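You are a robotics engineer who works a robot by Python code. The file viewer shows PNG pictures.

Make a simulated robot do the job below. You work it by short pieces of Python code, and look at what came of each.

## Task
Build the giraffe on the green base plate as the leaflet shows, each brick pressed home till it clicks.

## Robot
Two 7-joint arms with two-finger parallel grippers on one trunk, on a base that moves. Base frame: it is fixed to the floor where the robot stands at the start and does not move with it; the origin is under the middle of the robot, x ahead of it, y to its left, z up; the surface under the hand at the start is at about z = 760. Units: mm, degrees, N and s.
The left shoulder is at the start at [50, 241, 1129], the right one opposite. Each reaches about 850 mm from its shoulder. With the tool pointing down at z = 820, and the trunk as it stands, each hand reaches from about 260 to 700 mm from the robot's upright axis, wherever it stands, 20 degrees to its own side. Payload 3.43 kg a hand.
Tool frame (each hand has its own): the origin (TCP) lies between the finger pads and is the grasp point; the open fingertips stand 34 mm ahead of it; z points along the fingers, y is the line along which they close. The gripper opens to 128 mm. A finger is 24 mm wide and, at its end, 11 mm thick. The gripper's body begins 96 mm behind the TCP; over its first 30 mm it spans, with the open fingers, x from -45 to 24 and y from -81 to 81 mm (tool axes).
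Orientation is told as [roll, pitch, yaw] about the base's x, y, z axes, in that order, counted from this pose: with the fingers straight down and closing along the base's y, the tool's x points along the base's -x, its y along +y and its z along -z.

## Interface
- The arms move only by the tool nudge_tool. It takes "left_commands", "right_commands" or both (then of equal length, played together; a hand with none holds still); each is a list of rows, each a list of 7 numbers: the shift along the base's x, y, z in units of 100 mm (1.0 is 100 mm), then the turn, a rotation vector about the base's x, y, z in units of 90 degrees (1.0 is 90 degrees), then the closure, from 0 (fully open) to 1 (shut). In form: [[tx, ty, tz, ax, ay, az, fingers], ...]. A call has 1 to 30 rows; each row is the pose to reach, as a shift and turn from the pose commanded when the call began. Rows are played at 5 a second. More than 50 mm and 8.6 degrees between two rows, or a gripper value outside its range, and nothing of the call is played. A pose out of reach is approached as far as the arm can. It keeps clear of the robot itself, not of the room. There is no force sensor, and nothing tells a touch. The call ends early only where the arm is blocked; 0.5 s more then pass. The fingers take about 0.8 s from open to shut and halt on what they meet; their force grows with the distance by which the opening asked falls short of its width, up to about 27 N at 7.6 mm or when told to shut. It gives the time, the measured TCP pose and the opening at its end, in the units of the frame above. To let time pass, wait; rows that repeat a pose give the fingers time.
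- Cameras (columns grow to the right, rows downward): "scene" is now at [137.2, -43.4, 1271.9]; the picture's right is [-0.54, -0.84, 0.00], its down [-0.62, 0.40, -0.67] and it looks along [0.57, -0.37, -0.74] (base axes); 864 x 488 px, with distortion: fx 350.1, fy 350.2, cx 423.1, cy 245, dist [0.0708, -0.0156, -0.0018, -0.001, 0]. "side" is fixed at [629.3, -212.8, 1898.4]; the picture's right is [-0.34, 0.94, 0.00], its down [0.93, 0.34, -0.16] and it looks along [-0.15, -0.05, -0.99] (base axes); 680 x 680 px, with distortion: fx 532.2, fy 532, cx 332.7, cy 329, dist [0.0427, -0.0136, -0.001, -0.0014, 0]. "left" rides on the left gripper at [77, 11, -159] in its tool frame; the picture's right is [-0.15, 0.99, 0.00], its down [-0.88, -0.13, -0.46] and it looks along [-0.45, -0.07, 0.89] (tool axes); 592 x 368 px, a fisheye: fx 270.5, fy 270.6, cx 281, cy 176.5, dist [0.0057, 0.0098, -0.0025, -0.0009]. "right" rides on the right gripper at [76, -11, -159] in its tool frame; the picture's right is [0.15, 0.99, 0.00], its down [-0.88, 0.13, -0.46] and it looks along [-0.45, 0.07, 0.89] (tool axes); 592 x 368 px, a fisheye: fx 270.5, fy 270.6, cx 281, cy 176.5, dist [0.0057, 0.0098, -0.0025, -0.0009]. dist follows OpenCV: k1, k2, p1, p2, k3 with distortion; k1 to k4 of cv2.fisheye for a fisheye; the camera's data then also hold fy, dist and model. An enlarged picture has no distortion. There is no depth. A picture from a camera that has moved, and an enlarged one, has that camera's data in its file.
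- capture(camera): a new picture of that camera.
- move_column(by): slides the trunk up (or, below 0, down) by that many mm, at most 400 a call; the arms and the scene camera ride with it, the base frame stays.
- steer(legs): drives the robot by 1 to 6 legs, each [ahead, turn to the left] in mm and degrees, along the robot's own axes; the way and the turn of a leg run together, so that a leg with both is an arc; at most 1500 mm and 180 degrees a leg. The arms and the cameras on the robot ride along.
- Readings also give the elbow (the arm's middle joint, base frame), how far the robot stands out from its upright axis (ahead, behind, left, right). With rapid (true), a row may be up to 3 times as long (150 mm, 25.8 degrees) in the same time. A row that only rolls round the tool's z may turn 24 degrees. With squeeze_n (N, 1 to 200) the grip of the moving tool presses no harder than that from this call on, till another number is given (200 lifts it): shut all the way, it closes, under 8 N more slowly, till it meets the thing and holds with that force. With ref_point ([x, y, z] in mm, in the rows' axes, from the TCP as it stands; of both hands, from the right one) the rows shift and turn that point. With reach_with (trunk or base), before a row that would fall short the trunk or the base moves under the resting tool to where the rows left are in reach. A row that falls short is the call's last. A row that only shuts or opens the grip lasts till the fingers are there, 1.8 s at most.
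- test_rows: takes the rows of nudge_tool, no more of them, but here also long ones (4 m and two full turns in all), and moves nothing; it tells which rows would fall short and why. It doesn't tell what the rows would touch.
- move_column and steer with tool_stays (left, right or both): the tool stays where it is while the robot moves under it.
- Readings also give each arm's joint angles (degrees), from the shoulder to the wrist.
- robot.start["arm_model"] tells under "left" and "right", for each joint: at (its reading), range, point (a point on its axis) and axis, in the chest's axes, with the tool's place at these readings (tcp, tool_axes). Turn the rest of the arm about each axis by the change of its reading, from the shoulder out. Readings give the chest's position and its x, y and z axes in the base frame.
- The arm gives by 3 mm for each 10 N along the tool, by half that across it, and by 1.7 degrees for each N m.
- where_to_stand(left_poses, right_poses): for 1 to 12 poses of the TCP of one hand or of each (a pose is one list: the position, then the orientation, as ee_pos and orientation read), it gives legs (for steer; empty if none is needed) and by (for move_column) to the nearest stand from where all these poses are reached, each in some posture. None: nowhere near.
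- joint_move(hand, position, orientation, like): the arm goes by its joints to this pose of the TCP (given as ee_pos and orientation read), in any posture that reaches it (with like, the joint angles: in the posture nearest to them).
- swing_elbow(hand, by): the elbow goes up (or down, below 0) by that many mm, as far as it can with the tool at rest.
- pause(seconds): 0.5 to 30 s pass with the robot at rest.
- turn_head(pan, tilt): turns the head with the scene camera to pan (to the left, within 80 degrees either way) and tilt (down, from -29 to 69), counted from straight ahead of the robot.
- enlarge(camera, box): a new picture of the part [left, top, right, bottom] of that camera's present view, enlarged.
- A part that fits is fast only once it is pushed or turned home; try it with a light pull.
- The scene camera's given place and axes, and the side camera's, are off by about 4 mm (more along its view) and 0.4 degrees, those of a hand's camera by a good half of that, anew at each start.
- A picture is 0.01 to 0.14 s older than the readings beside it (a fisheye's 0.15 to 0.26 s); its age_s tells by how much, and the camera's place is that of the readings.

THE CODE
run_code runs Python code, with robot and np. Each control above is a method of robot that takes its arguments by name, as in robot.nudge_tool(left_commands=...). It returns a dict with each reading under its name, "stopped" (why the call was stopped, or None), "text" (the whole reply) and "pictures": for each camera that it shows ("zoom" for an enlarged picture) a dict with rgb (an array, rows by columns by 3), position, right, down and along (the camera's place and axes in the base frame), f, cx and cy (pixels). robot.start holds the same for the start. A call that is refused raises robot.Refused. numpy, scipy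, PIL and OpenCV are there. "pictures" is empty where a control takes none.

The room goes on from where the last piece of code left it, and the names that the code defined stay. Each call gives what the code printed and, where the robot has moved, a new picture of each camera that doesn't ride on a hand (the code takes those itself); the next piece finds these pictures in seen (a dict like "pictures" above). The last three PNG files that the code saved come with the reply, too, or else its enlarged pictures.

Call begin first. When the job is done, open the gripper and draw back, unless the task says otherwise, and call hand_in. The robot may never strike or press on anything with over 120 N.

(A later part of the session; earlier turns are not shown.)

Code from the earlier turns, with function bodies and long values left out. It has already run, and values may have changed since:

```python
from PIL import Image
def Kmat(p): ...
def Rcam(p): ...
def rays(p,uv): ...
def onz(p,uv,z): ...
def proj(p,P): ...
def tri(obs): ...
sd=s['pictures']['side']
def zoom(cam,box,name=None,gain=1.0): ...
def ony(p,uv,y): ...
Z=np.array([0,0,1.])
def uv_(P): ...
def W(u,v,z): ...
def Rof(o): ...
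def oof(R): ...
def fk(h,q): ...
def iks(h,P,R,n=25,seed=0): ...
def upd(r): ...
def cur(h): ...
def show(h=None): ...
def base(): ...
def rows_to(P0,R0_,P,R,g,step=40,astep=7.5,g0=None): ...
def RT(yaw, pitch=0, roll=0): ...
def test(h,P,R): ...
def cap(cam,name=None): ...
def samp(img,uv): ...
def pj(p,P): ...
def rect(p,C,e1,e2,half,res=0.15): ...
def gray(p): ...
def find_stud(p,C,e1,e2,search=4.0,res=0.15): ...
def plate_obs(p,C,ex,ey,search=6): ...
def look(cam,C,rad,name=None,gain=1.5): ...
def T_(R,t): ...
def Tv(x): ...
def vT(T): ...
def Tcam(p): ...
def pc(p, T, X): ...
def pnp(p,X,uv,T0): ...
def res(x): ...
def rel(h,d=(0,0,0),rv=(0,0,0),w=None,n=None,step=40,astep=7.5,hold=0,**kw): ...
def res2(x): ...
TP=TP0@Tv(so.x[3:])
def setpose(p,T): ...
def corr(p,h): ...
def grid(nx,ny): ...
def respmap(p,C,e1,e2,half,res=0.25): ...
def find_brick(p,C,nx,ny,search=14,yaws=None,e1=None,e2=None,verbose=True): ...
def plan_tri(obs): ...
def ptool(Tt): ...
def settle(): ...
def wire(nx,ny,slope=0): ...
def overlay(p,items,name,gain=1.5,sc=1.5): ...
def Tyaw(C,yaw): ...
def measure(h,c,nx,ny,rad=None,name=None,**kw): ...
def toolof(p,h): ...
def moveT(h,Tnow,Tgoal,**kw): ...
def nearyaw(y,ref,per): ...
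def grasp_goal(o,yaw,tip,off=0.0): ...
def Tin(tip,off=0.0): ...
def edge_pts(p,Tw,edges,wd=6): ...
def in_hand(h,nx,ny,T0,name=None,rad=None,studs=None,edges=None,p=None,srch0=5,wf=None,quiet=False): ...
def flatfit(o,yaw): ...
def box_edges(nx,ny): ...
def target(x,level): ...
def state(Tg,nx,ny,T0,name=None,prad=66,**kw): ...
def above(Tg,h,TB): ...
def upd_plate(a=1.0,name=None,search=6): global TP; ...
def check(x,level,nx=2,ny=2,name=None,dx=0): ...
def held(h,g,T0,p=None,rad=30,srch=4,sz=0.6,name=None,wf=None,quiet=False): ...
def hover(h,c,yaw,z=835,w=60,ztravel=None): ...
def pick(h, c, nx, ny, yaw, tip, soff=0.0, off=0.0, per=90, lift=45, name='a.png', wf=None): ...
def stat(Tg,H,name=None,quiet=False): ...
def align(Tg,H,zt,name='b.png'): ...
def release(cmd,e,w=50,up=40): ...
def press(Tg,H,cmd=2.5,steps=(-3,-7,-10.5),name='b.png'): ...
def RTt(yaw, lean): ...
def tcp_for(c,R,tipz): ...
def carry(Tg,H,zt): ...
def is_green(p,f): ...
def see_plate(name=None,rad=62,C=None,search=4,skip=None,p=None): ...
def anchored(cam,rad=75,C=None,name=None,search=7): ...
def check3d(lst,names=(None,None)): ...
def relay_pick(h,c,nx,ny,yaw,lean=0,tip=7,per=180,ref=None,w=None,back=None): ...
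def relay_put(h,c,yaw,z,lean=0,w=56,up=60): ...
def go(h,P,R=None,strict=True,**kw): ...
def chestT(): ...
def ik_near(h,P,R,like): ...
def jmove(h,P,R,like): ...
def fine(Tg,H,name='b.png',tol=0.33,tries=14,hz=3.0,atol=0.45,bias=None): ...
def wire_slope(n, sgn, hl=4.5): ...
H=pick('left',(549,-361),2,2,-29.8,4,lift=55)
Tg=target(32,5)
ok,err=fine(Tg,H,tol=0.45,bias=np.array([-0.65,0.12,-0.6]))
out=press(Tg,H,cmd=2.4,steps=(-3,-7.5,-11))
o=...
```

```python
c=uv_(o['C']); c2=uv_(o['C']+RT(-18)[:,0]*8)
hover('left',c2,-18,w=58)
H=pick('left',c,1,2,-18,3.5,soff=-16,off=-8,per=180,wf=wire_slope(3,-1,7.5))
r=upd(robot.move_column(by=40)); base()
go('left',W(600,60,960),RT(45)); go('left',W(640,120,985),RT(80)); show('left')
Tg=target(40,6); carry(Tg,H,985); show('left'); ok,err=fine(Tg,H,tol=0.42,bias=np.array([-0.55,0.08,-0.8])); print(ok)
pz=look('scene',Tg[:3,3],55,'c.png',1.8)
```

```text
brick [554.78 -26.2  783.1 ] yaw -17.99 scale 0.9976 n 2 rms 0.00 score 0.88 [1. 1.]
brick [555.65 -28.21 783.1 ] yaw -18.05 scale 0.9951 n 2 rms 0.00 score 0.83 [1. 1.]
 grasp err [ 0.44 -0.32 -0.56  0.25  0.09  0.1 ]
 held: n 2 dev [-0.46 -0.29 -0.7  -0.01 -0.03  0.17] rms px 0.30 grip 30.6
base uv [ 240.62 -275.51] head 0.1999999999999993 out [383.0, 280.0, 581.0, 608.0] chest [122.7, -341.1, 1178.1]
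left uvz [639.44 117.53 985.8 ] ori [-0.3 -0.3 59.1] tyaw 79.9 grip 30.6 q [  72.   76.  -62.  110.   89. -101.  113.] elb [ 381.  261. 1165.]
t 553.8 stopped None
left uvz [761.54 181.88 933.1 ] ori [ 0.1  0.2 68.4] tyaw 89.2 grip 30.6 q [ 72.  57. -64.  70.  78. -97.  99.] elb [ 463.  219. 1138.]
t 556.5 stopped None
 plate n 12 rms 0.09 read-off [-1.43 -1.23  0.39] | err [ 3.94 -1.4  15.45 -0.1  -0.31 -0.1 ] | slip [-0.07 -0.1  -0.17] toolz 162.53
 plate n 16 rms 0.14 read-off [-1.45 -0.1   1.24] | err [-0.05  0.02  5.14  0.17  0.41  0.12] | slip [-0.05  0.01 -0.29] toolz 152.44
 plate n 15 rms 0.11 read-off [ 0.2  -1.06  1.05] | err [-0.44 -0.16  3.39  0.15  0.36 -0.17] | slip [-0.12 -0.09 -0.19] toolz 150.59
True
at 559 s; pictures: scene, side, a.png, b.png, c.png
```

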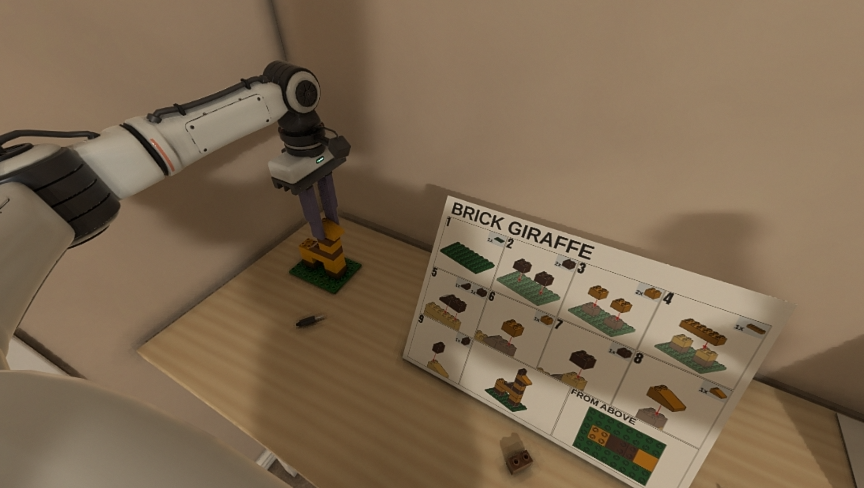

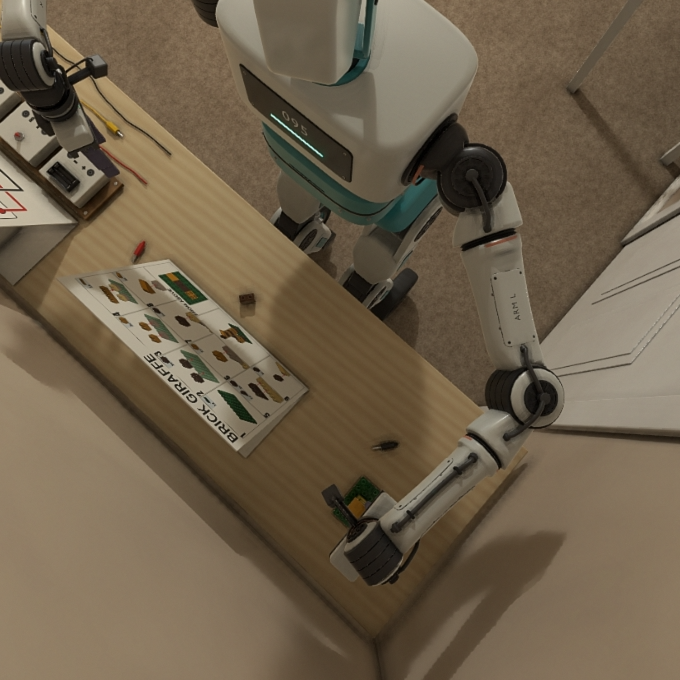

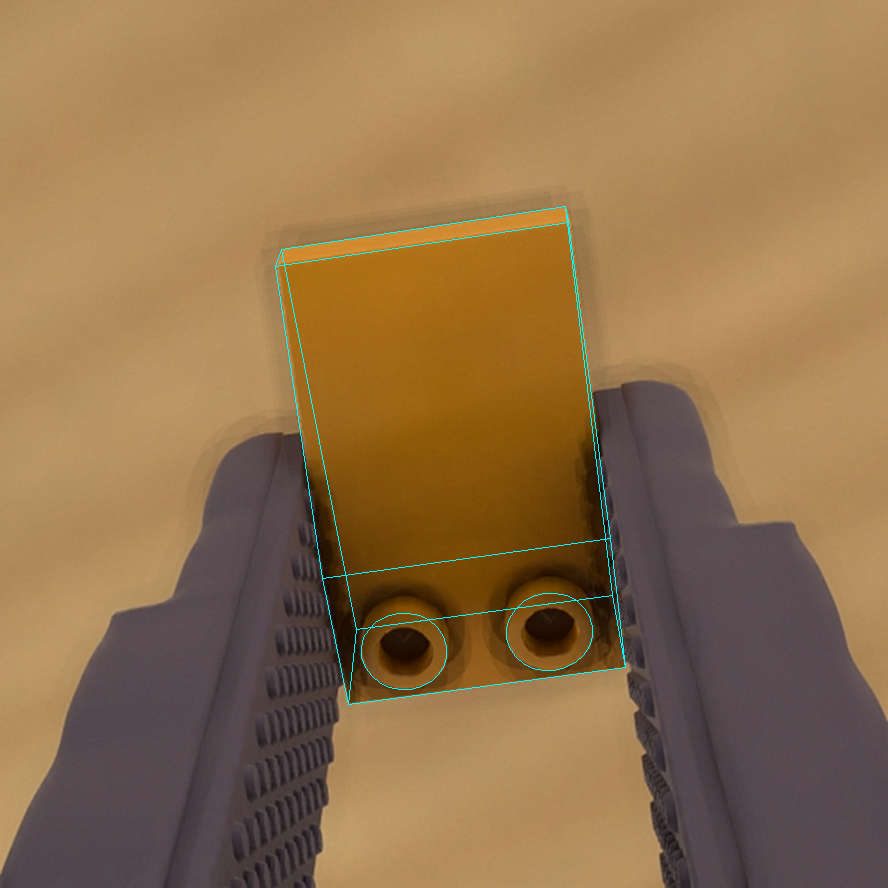

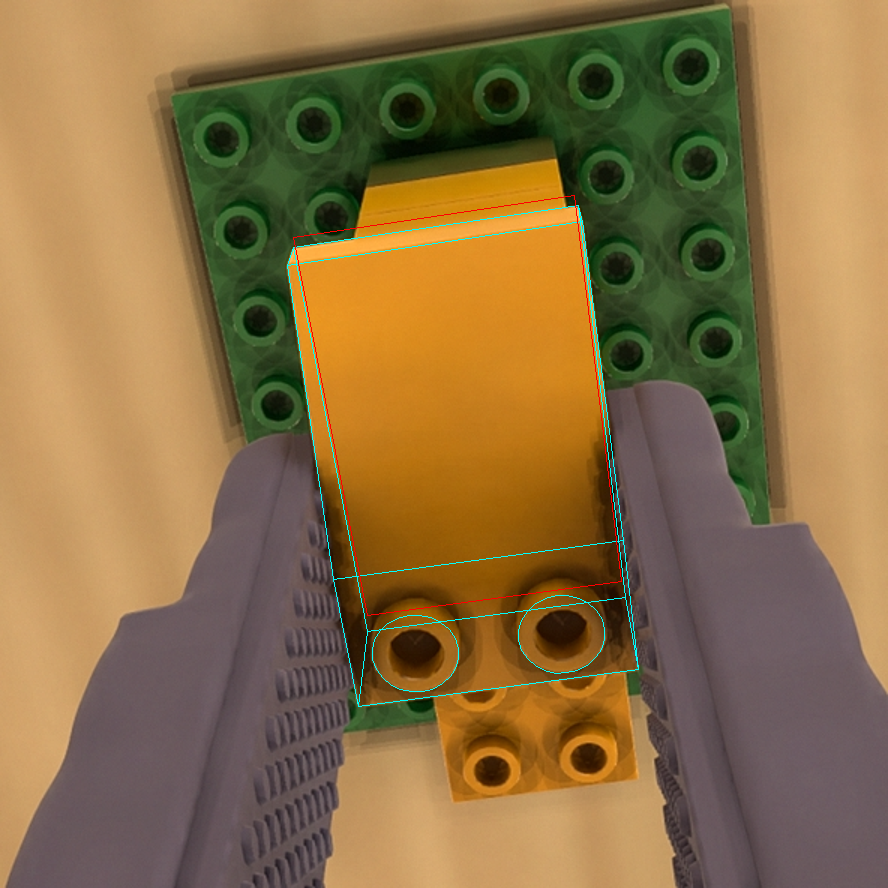

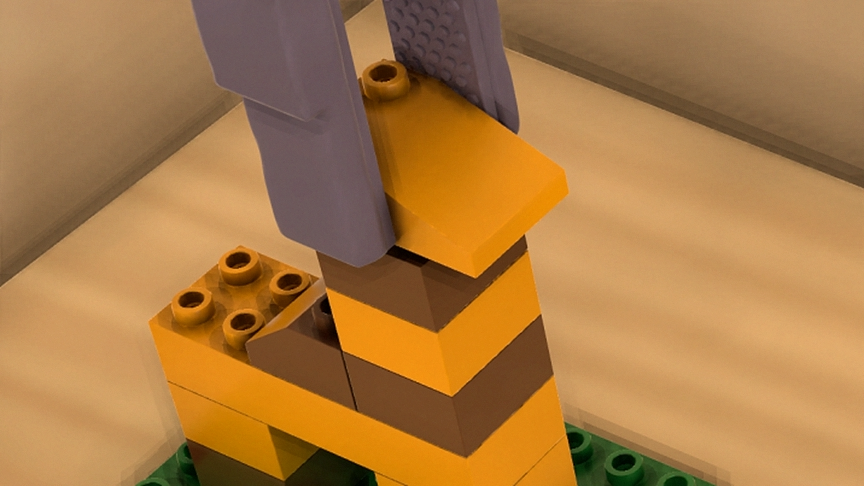

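```python
out=press(Tg,H,cmd=2.2,steps=(-3,-7.5,-11))
if out[1][2]<0.3:
    release(*out,up=55); upd_plate(0.7); check3d([(40,6,[[-16,-8,0],[-16,8,0]])])
pz=look('scene',TP[:3,3]+Z*70,95,'c.png',1.8)
```

```text
plate n 15 rms 0.12 read-off [ 0.55 -1.35 -0.93] | err [-0.78  0.02  1.85  0.31  0.31 -0.11] | slip [-0.06 -0.03 -0.22] toolz 149.87
 plate n 15 rms 0.10 read-off [-0.05 -0.73  1.3 ] | err [-0.72  0.23 -0.97  0.36  0.33 -0.19] | slip [-0.03 -0.06 -0.24] toolz 147.06
 plate n 14 rms 0.11 read-off [-0.65 -2.19  1.33] | err [-0.77  0.24 -1.15  0.4   0.06 -0.13] | slip [ 0.   -0.03 -0.2 ] toolz 146.82
plate moved [-0.95  0.56  2.06  0.04 -0.15 -0.06] n 24 now [763.86 218.52 769.56] yaw -0.7621128033978444
  left n 24 rms 0.12 [-0.3   0.19  1.87  0.06 -0.09 -0.02]
  scene n 21 rms 0.14 [-0.85 -0.74  0.36  0.18  0.2   0.01]
x 40 level 6 n 2 mean offset [-0.25  0.03 -0.37  0.03] z each [-0.44 -0.31]
at 567 s; pictures: scene, side, b.png, c.png
```

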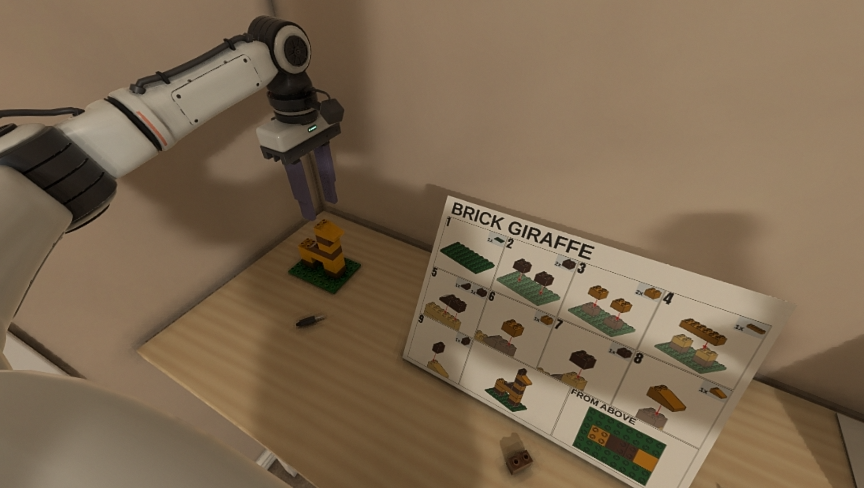

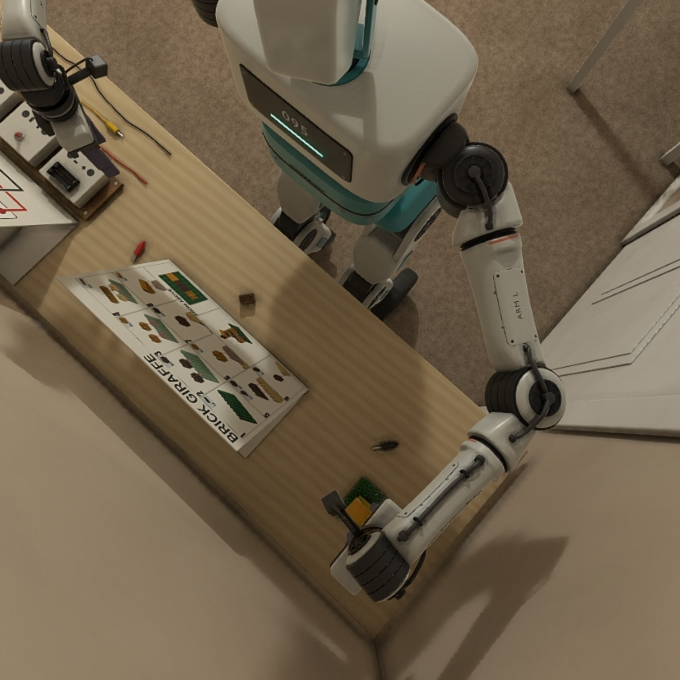

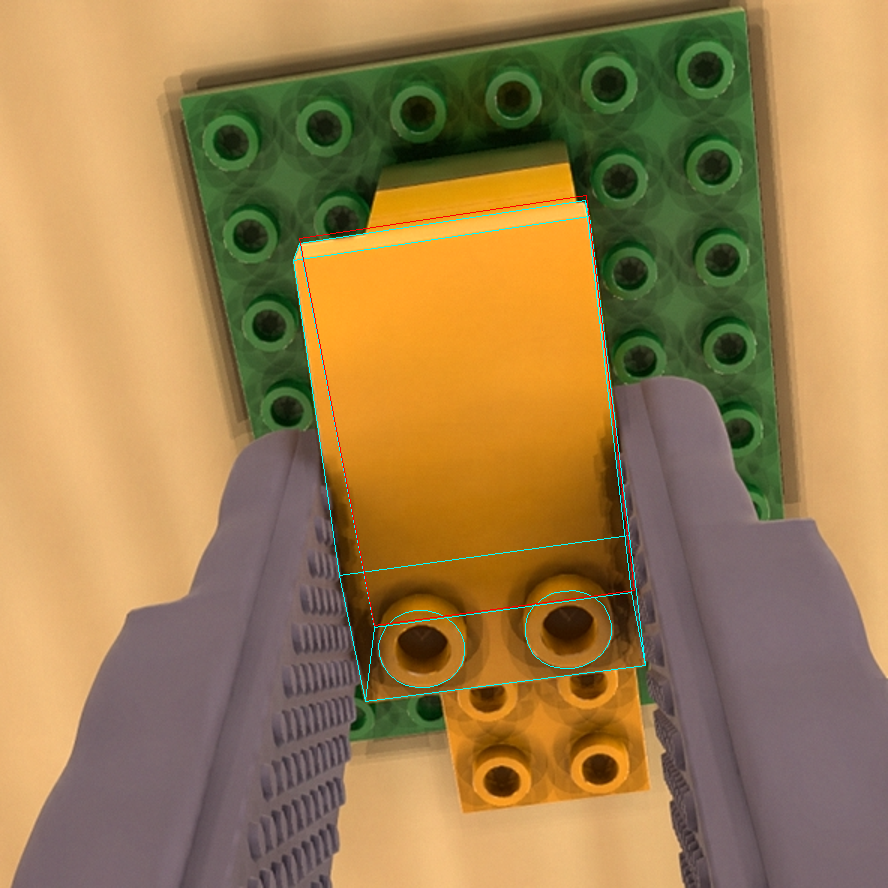

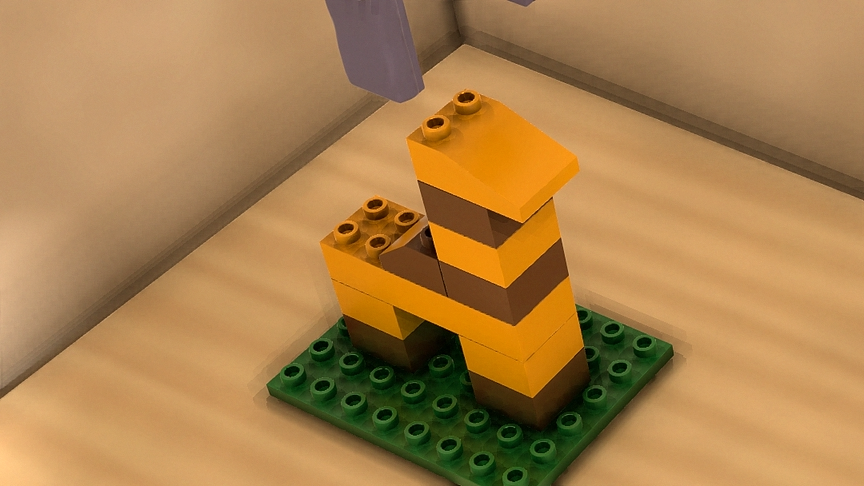

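```python
P,R=cur('left'); go('left',W(640,110,985),RT(65),w=56); go('left',W(585,-120,900),RT(50)); hover('left',(590,-275),50,w=56); show('left')
H=pick('left',(590,-275),1,2,50,5,per=180)
go('left',W(585,-100,930),RT(55)); go('left',W(640,120,1000),RT(80)); show('left')
Tg=target(24,7); carry(Tg,H,1000); show('left'); ok,err=fine(Tg,H,tol=0.42,bias=np.array([-0.55,0.1,-0.9])); print(ok)
pz=look('scene',Tg[:3,3],55,'c.png',1.8)
```

```text
left uvz [ 587.73 -277.16  833.7 ] ori [-0.2  0.  29.2] tyaw 50.0 grip 55.5 q [ 63.  14. -83. 105.  64. -96. 138.] elb [ 560.   22. 1043.]
t 572.1 stopped None
brick [ 591.11 -275.65  783.1 ] yaw 50.04 scale 0.9955 n 2 rms 0.00 score 0.88 [1. 1.]
brick [ 589.68 -276.27  783.1 ] yaw 50.00 scale 0.9951 n 2 rms 0.00 score 0.88 [1. 1.]
 grasp err [ 2.39 -0.19 -0.5  -0.16 -0.17 -0.02]
brick [ 589.83 -276.74  783.1 ] yaw 50.09 scale 0.9940 n 2 rms 0.00 score 0.86 [1. 1.]
 grasp err [ 0.88  0.83 -0.36  0.25  0.08  0.43]
 held: n 2 dev [-0.49 -0.41 -0.99 -0.01 -0.   -0.28] rms px 0.26 grip 31.1
left uvz [ 638.    120.19 1001.2 ] ori [-0.1  0.  59.5] tyaw 80.3 grip 31.1 q [  69.   75.  -56.  109.   89. -105.  113.] elb [ 386.  260. 1162.]
t 580.5 stopped None
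left uvz [764.61 193.53 954.6 ] ori [ 0.   0.  68.9] tyaw 89.7 grip 31.1 q [  75.   57.  -63.   67.   77. -100.   97.] elb [ 469.  214. 1142.]
t 583.2 stopped None
 plate n 15 rms 0.11 read-off [-0.6  -0.95  1.05] | err [ 2.32  2.4  14.99 -0.13 -0.11  0.07] | slip [-0.22  0.04 -0.6 ] toolz 183.62
 plate n 18 rms 0.11 read-off [-1.23 -1.04  0.36] | err [-1.11 -0.47  5.    0.33  0.23  0.1 ] | slip [-0.26  0.06 -0.67] toolz 173.71
 plate n 18 rms 0.11 read-off [-1.04 -0.89  1.08] | err [-0.08 -1.21  5.95 -0.09  0.04  0.02] | slip [-0.25  0.02 -0.57] toolz 174.55
 plate n 18 rms 0.11 read-off [-0.79 -1.9   0.67] | err [-0.82 -0.04  6.42 -0.13 -0.05  0.07] | slip [-0.22 -0.01 -0.45] toolz 174.91
 plate n 18 rms 0.13 read-off [-0.69 -1.92  0.81] | err [-0.8  -0.02  6.39 -0.08  0.01  0.11] | slip [-0.2   0.04 -0.62] toolz 175.05
 plate n 18 rms 0.13 read-off [-0.81 -1.41  1.47] | err [ 0.1   0.67  5.52 -0.12 -0.    0.1 ] | slip [-0.24  0.05 -0.69] toolz 174.25
 plate n 18 rms 0.12 read-off [-0.96 -2.9   1.4 ] | err [-0.56 -0.57  5.66 -0.14 -0.08  0.07] | slip [-0.31  0.02 -0.69] toolz 174.39
 plate n 18 rms 0.13 read-off [-0.68 -1.86  0.4 ] | err [-0.44 -0.25  6.33  0.36  0.17  0.06] | slip [-0.2   0.03 -0.51] toolz 174.88
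 plate n 18 rms 0.13 read-off [-0.23 -1.38  0.3 ] | err [-0.32 -0.57  6.61  0.04  0.   -0.3 ] | slip [-0.17 -0.   -0.41] toolz 175.06
 plate n 18 rms 0.12 read-off [-1.2  -2.74  0.34] | err [ 0.61 -0.03  5.34  0.05  0.01 -0.37] | slip [-0.26  0.02 -0.58] toolz 173.96
 plate n 18 rms 0.12 read-off [-1.02 -0.65  0.66] | err [0.15 0.66 6.42 0.04 0.06 0.3 ] | slip [-0.2  -0.01 -0.46] toolz 174.92
 plate n 18 rms 0.11 read-off [-1.11 -0.74  0.67] | err [0.09 0.57 6.35 0.06 0.01 0.23] | slip [-0.18 -0.   -0.44] toolz 174.83
 plate n 18 rms 0.13 read-off [-0.49 -1.91  0.68] | err [ 0.08  0.33  6.19 -0.    0.08 -0.26] | slip [-0.27  0.05 -0.68] toolz 174.91
 plate n 18 rms 0.12 read-off [-0.43 -2.27  0.78] | err [ 0.14 -0.09  3.18  0.07  0.07 -0.01] | slip [-0.22  0.03 -0.57] toolz 171.78
True
at 601 s; pictures: scene, side, a.png, b.png, c.png
```

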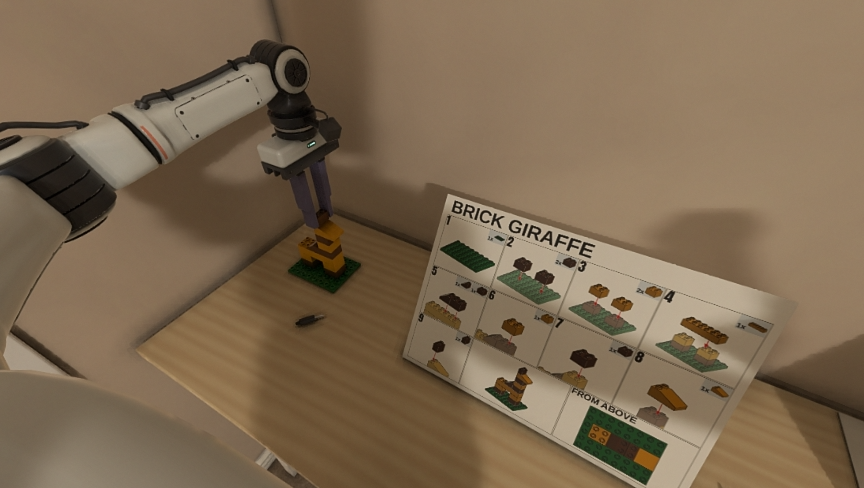

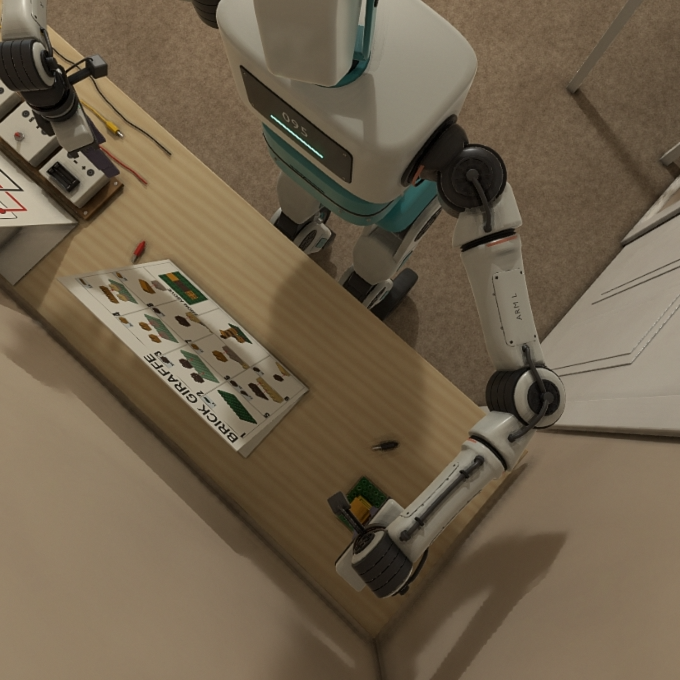

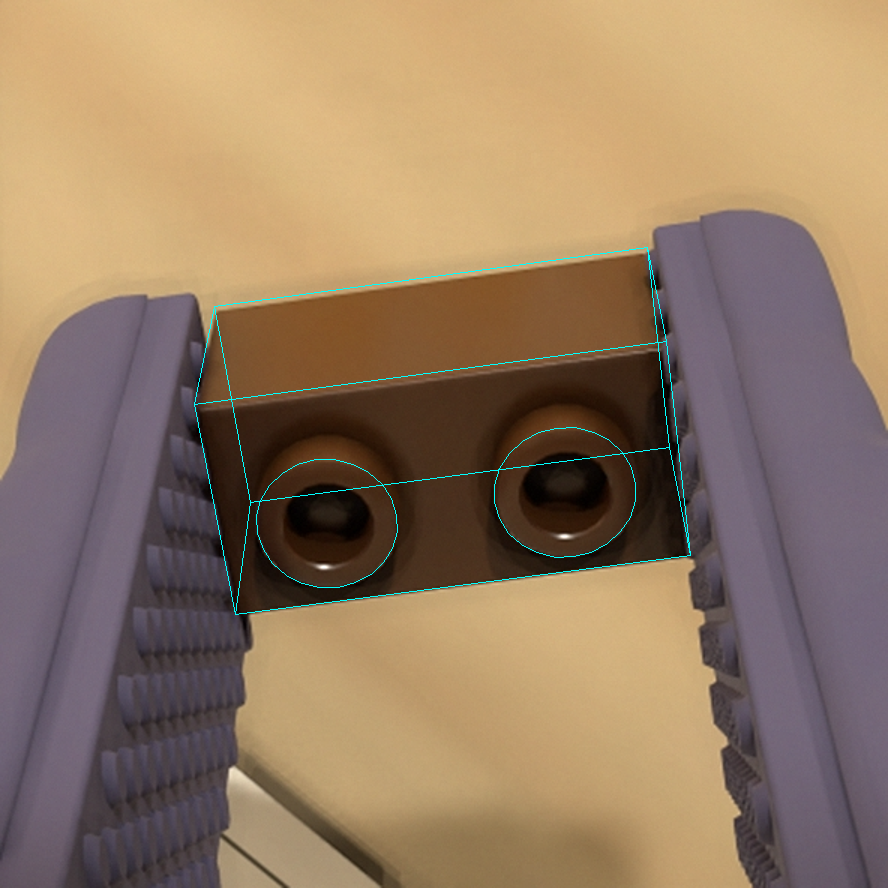

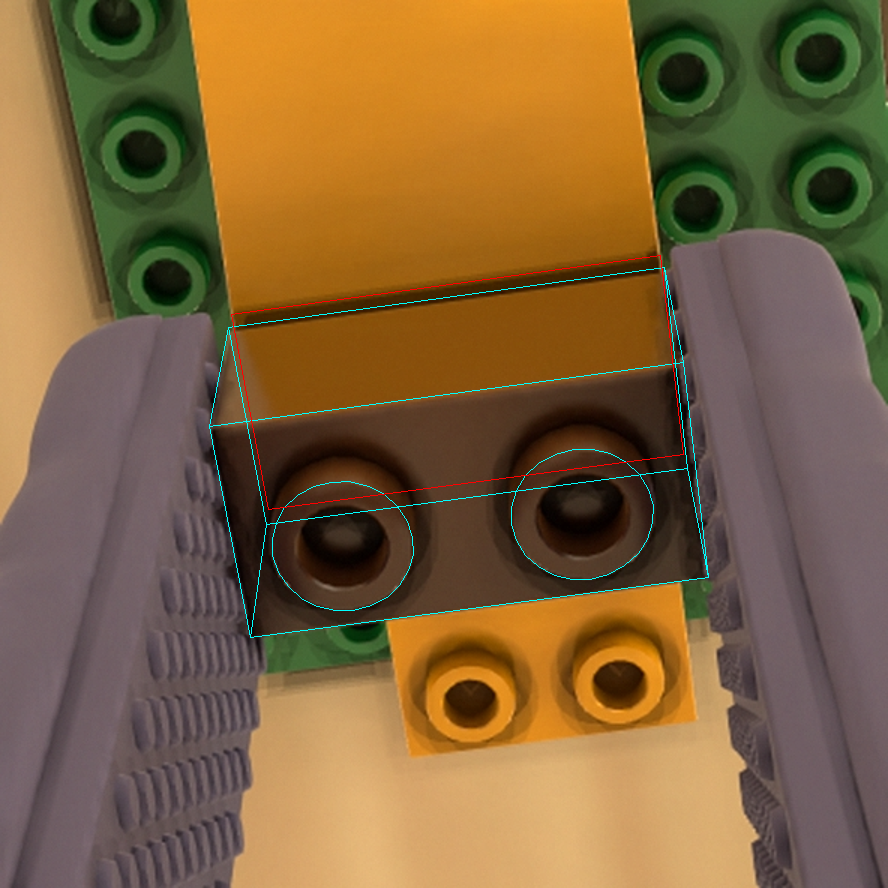

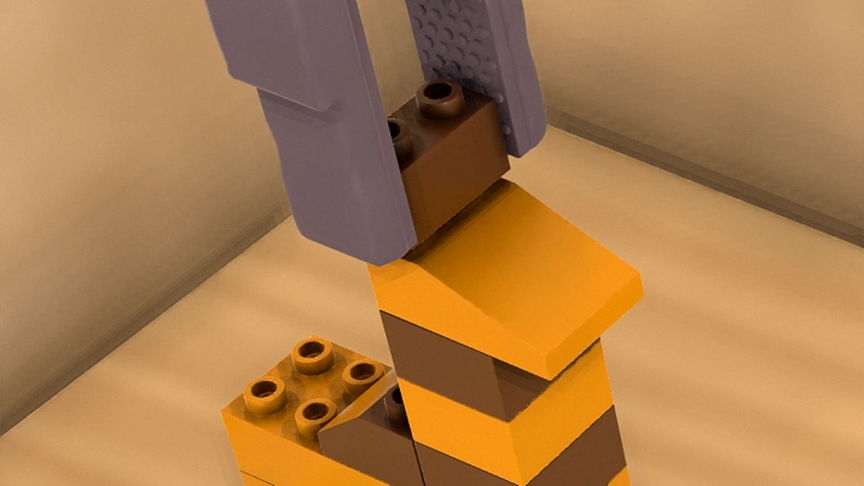

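```python
out=press(Tg,H,cmd=2.1,steps=(-3,-7,-10))
if out[1][2]<0.3:
    release(*out,up=50); upd_plate(0.7); check3d([(24,7,grid(1,2)),(-32,2,grid(2,2))])
pz=look('scene',TP[:3,3]+Z*75,105,'c.png',1.8)
```

```text
plate n 16 rms 0.12 read-off [-1.79 -0.34 -0.11] | err [-0.57  0.01 -0.07  0.12  0.03 -0.03] | slip [-0.26  0.07 -0.73] toolz 169.60
 plate n 16 rms 0.11 read-off [-1.1  -1.98  0.74] | err [-0.78  0.03 -1.22  0.19 -0.09  0.01] | slip [-0.27  0.07 -0.68] toolz 168.41
 plate n 16 rms 0.11 read-off [-1.06 -1.98  0.71] | err [-0.84  0.02 -1.25  0.23 -0.09 -0.03] | slip [-0.29  0.07 -0.71] toolz 168.40
plate moved [-0.55 -1.86 -0.36  0.   -0.32 -0.28] n 24 now [762.57 218.92 769.56] yaw -0.9565073154524839
  left n 24 rms 0.12 [-0.15 -0.68  0.25 -0.01 -0.19 -0.08]
  scene n 21 rms 0.12 [-0.18  0.27  0.13  0.27  0.24 -0.11]
x 24 level 7 n 2 mean offset [-0.09 -0.03 -0.03  0.11] z each [-0.09  0.02]
x -32 level 2 n 4 mean offset [-0.03 -0.01 -0.04  0.04] z each [-0.07 -0.02 -0.03 -0.02]
at 609 s; pictures: scene, side, b.png, c.png
```

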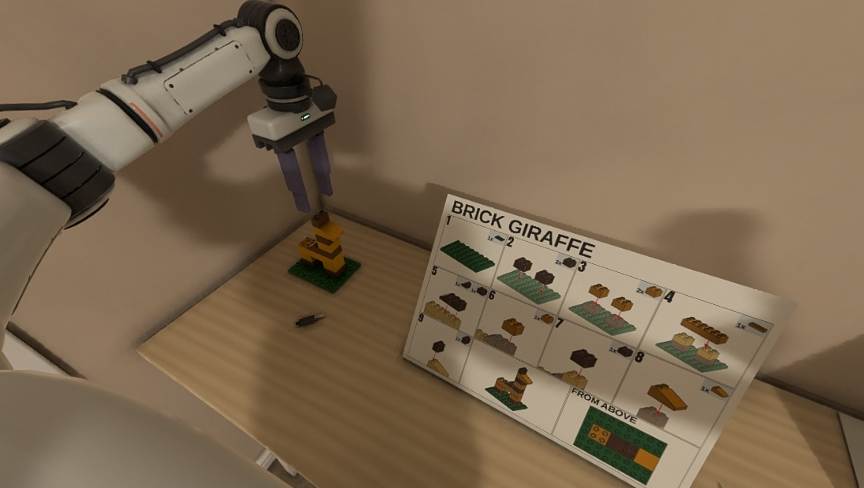

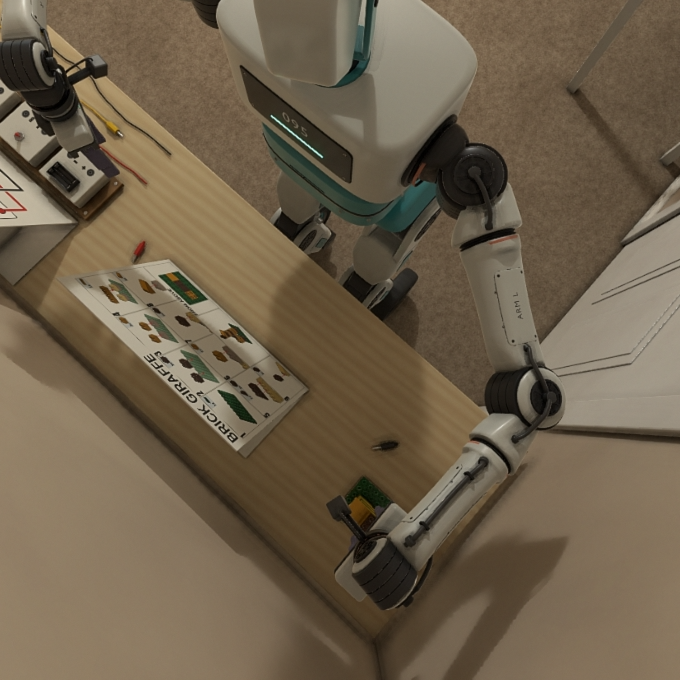

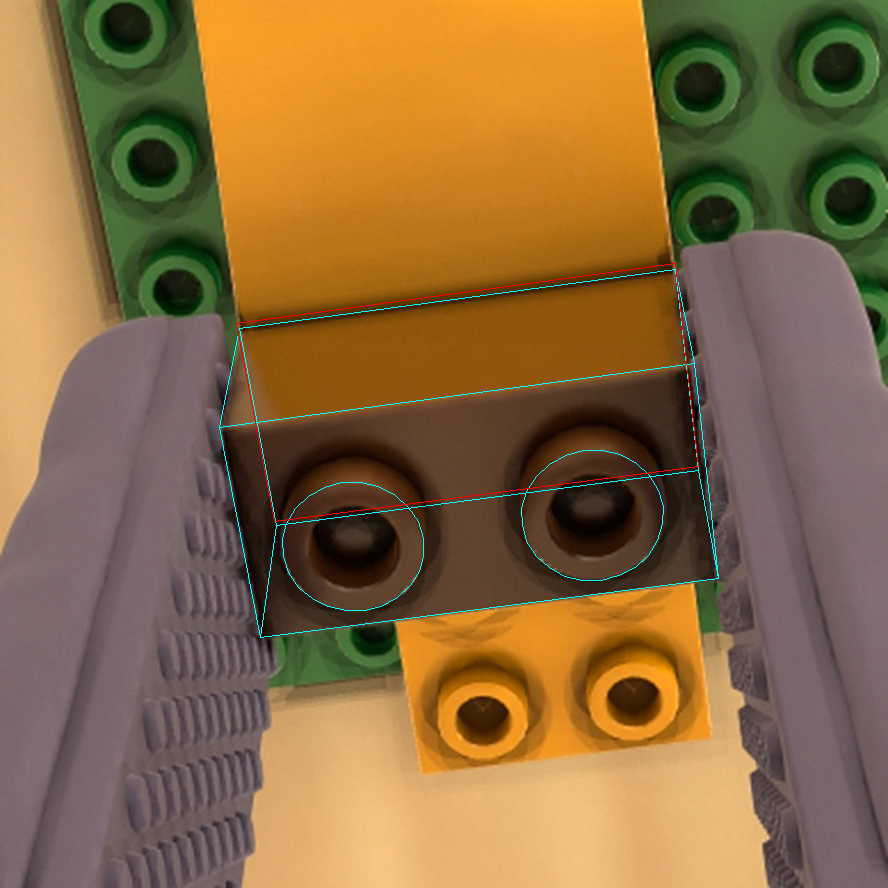

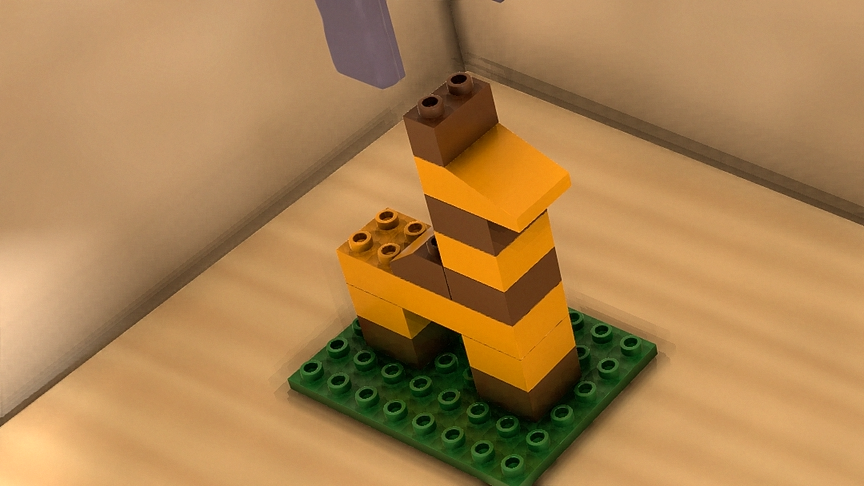

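```python
go('left',W(660,130,1005),RT(70)); go('left',W(570,20,1000),RT(30),w=128)
rel('right',(0,0,30),w=128,hold=2); settle(); show()
pg=corr(look('left',TP[:3,3]+Z*70,100,'a.png',1.6),'left')
pl=zoom('scene',[478,360,540,420]); 
ps=zoom('side',[320,470,430,580])
a=Image.fromarray(np.clip(pl['rgb']*1.3,0,255).astype(np.uint8)); b=Image.fromarray(np.clip(ps['rgb']*1.8,0,255).astype(np.uint8)).resize((488,488))
im=Image.new('RGB',(a.width+488,488)); im.paste(a,(0,0)); im.paste(b,(a.width,0)); im.save('b.png')
pn,_=cap('side'); Image.fromarray(np.hstack([sd['rgb'],pn['rgb']])).save('c.png')
```

```text
left uvz [ 570.53   17.33 1002.1 ] ori [0.5 0.5 9.1] tyaw 29.9 grip 127.9 q [  70.   71.  -57.  130.   95. -106.   88.] elb [ 403.  251. 1157.]
right uvz [ 567.66 -616.61 1000.7 ] ori [ -0.3  -0.1 -45.7] tyaw -24.9 grip 128.1 q [  87.   81.  -76.  128.  -84.   99. -108.] elb [ 350. -822. 1190.]
t 613.4 stopped None
at 613 s; pictures: scene, side, a.png, b.png, c.png
```

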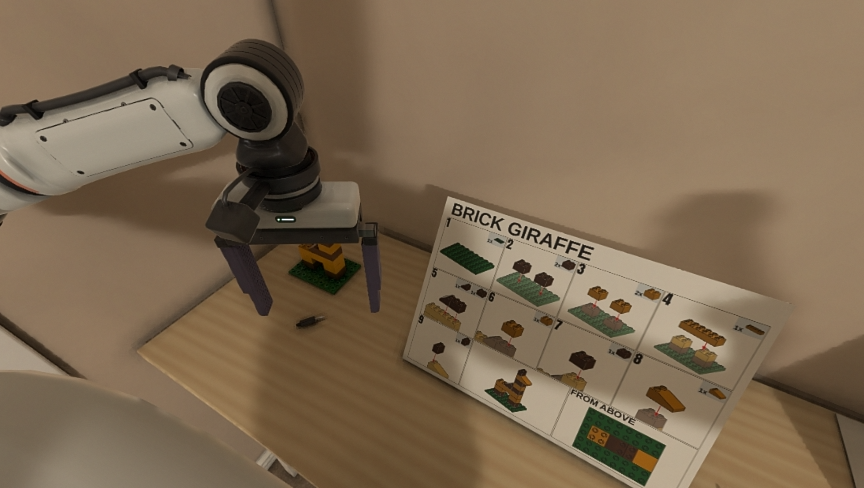

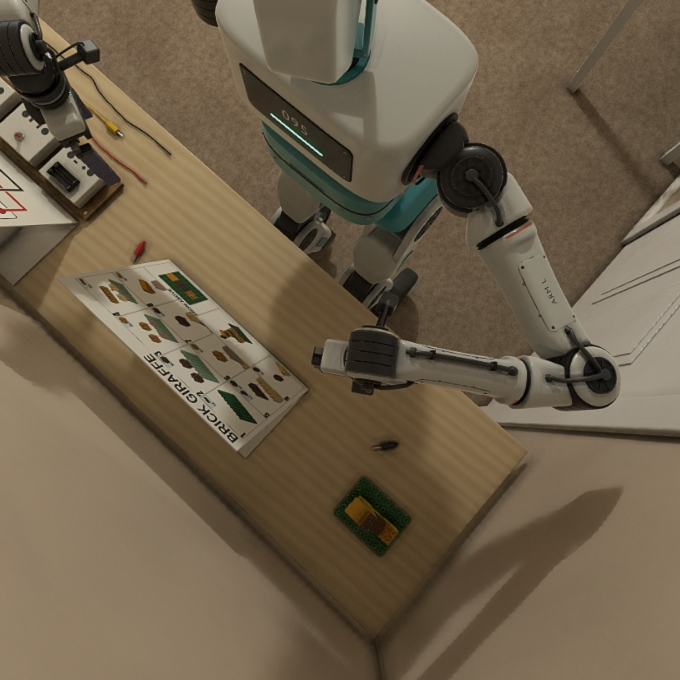

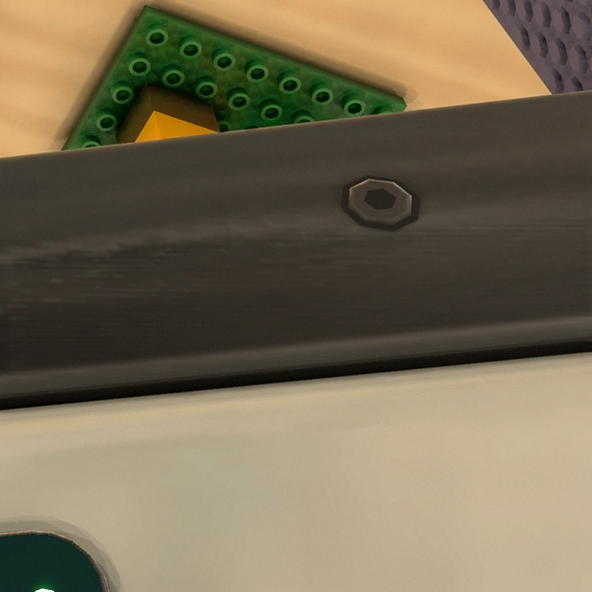

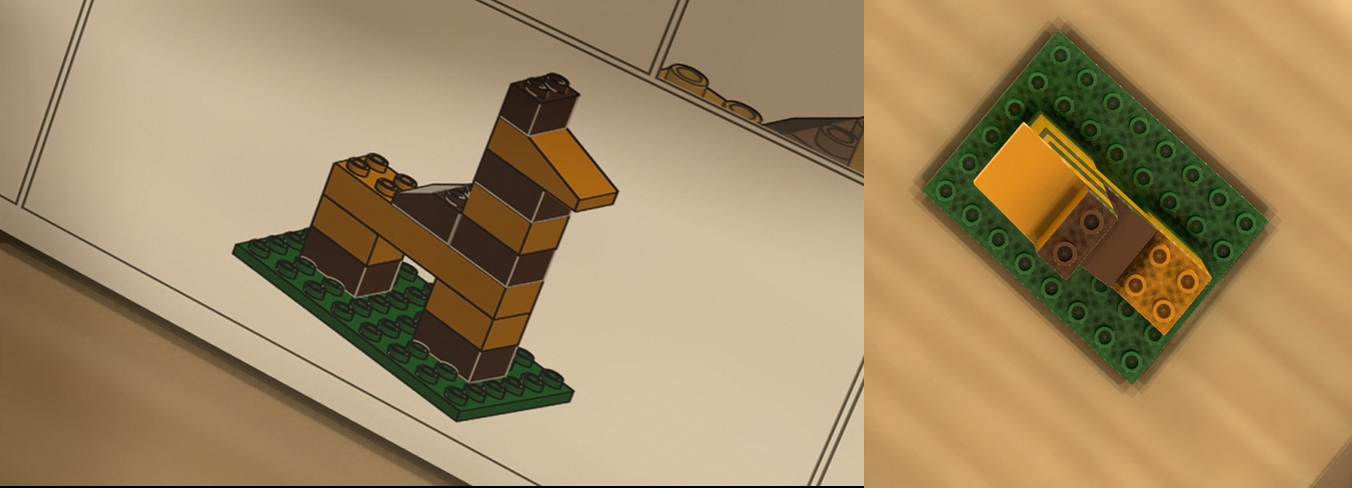

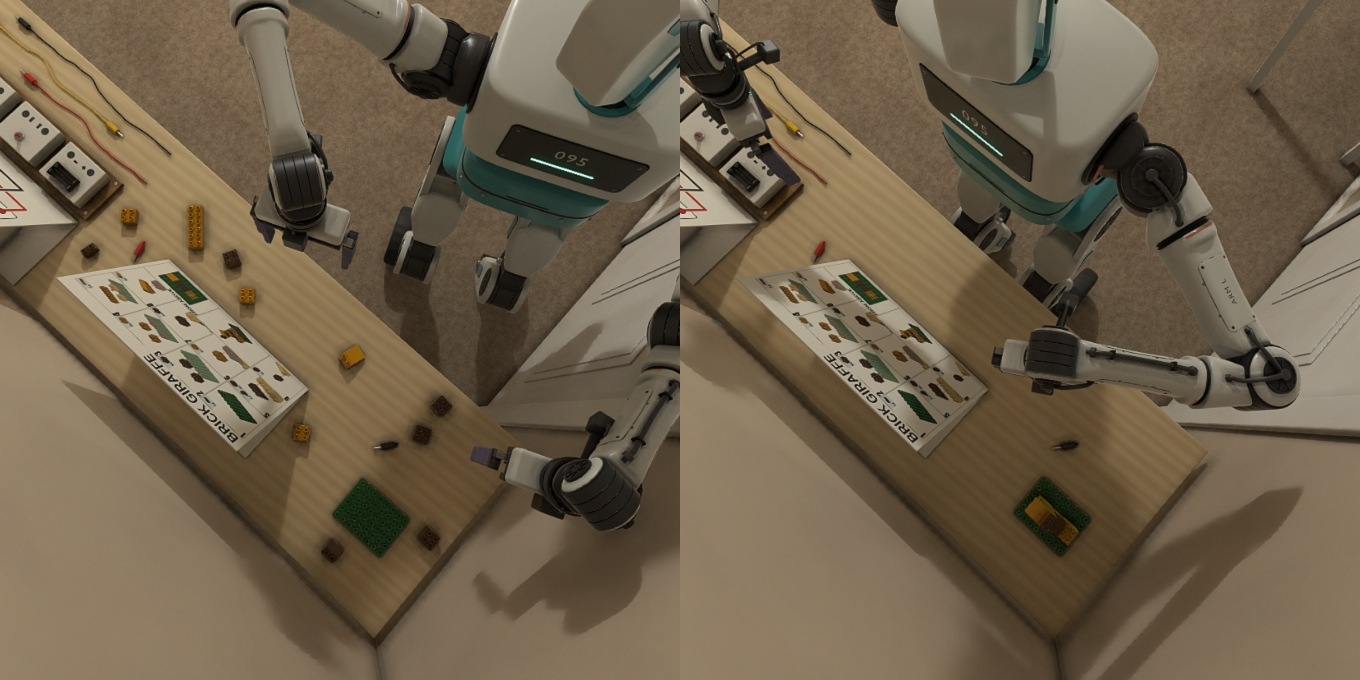

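Request:
hand_in()

```text
Handed in.
```

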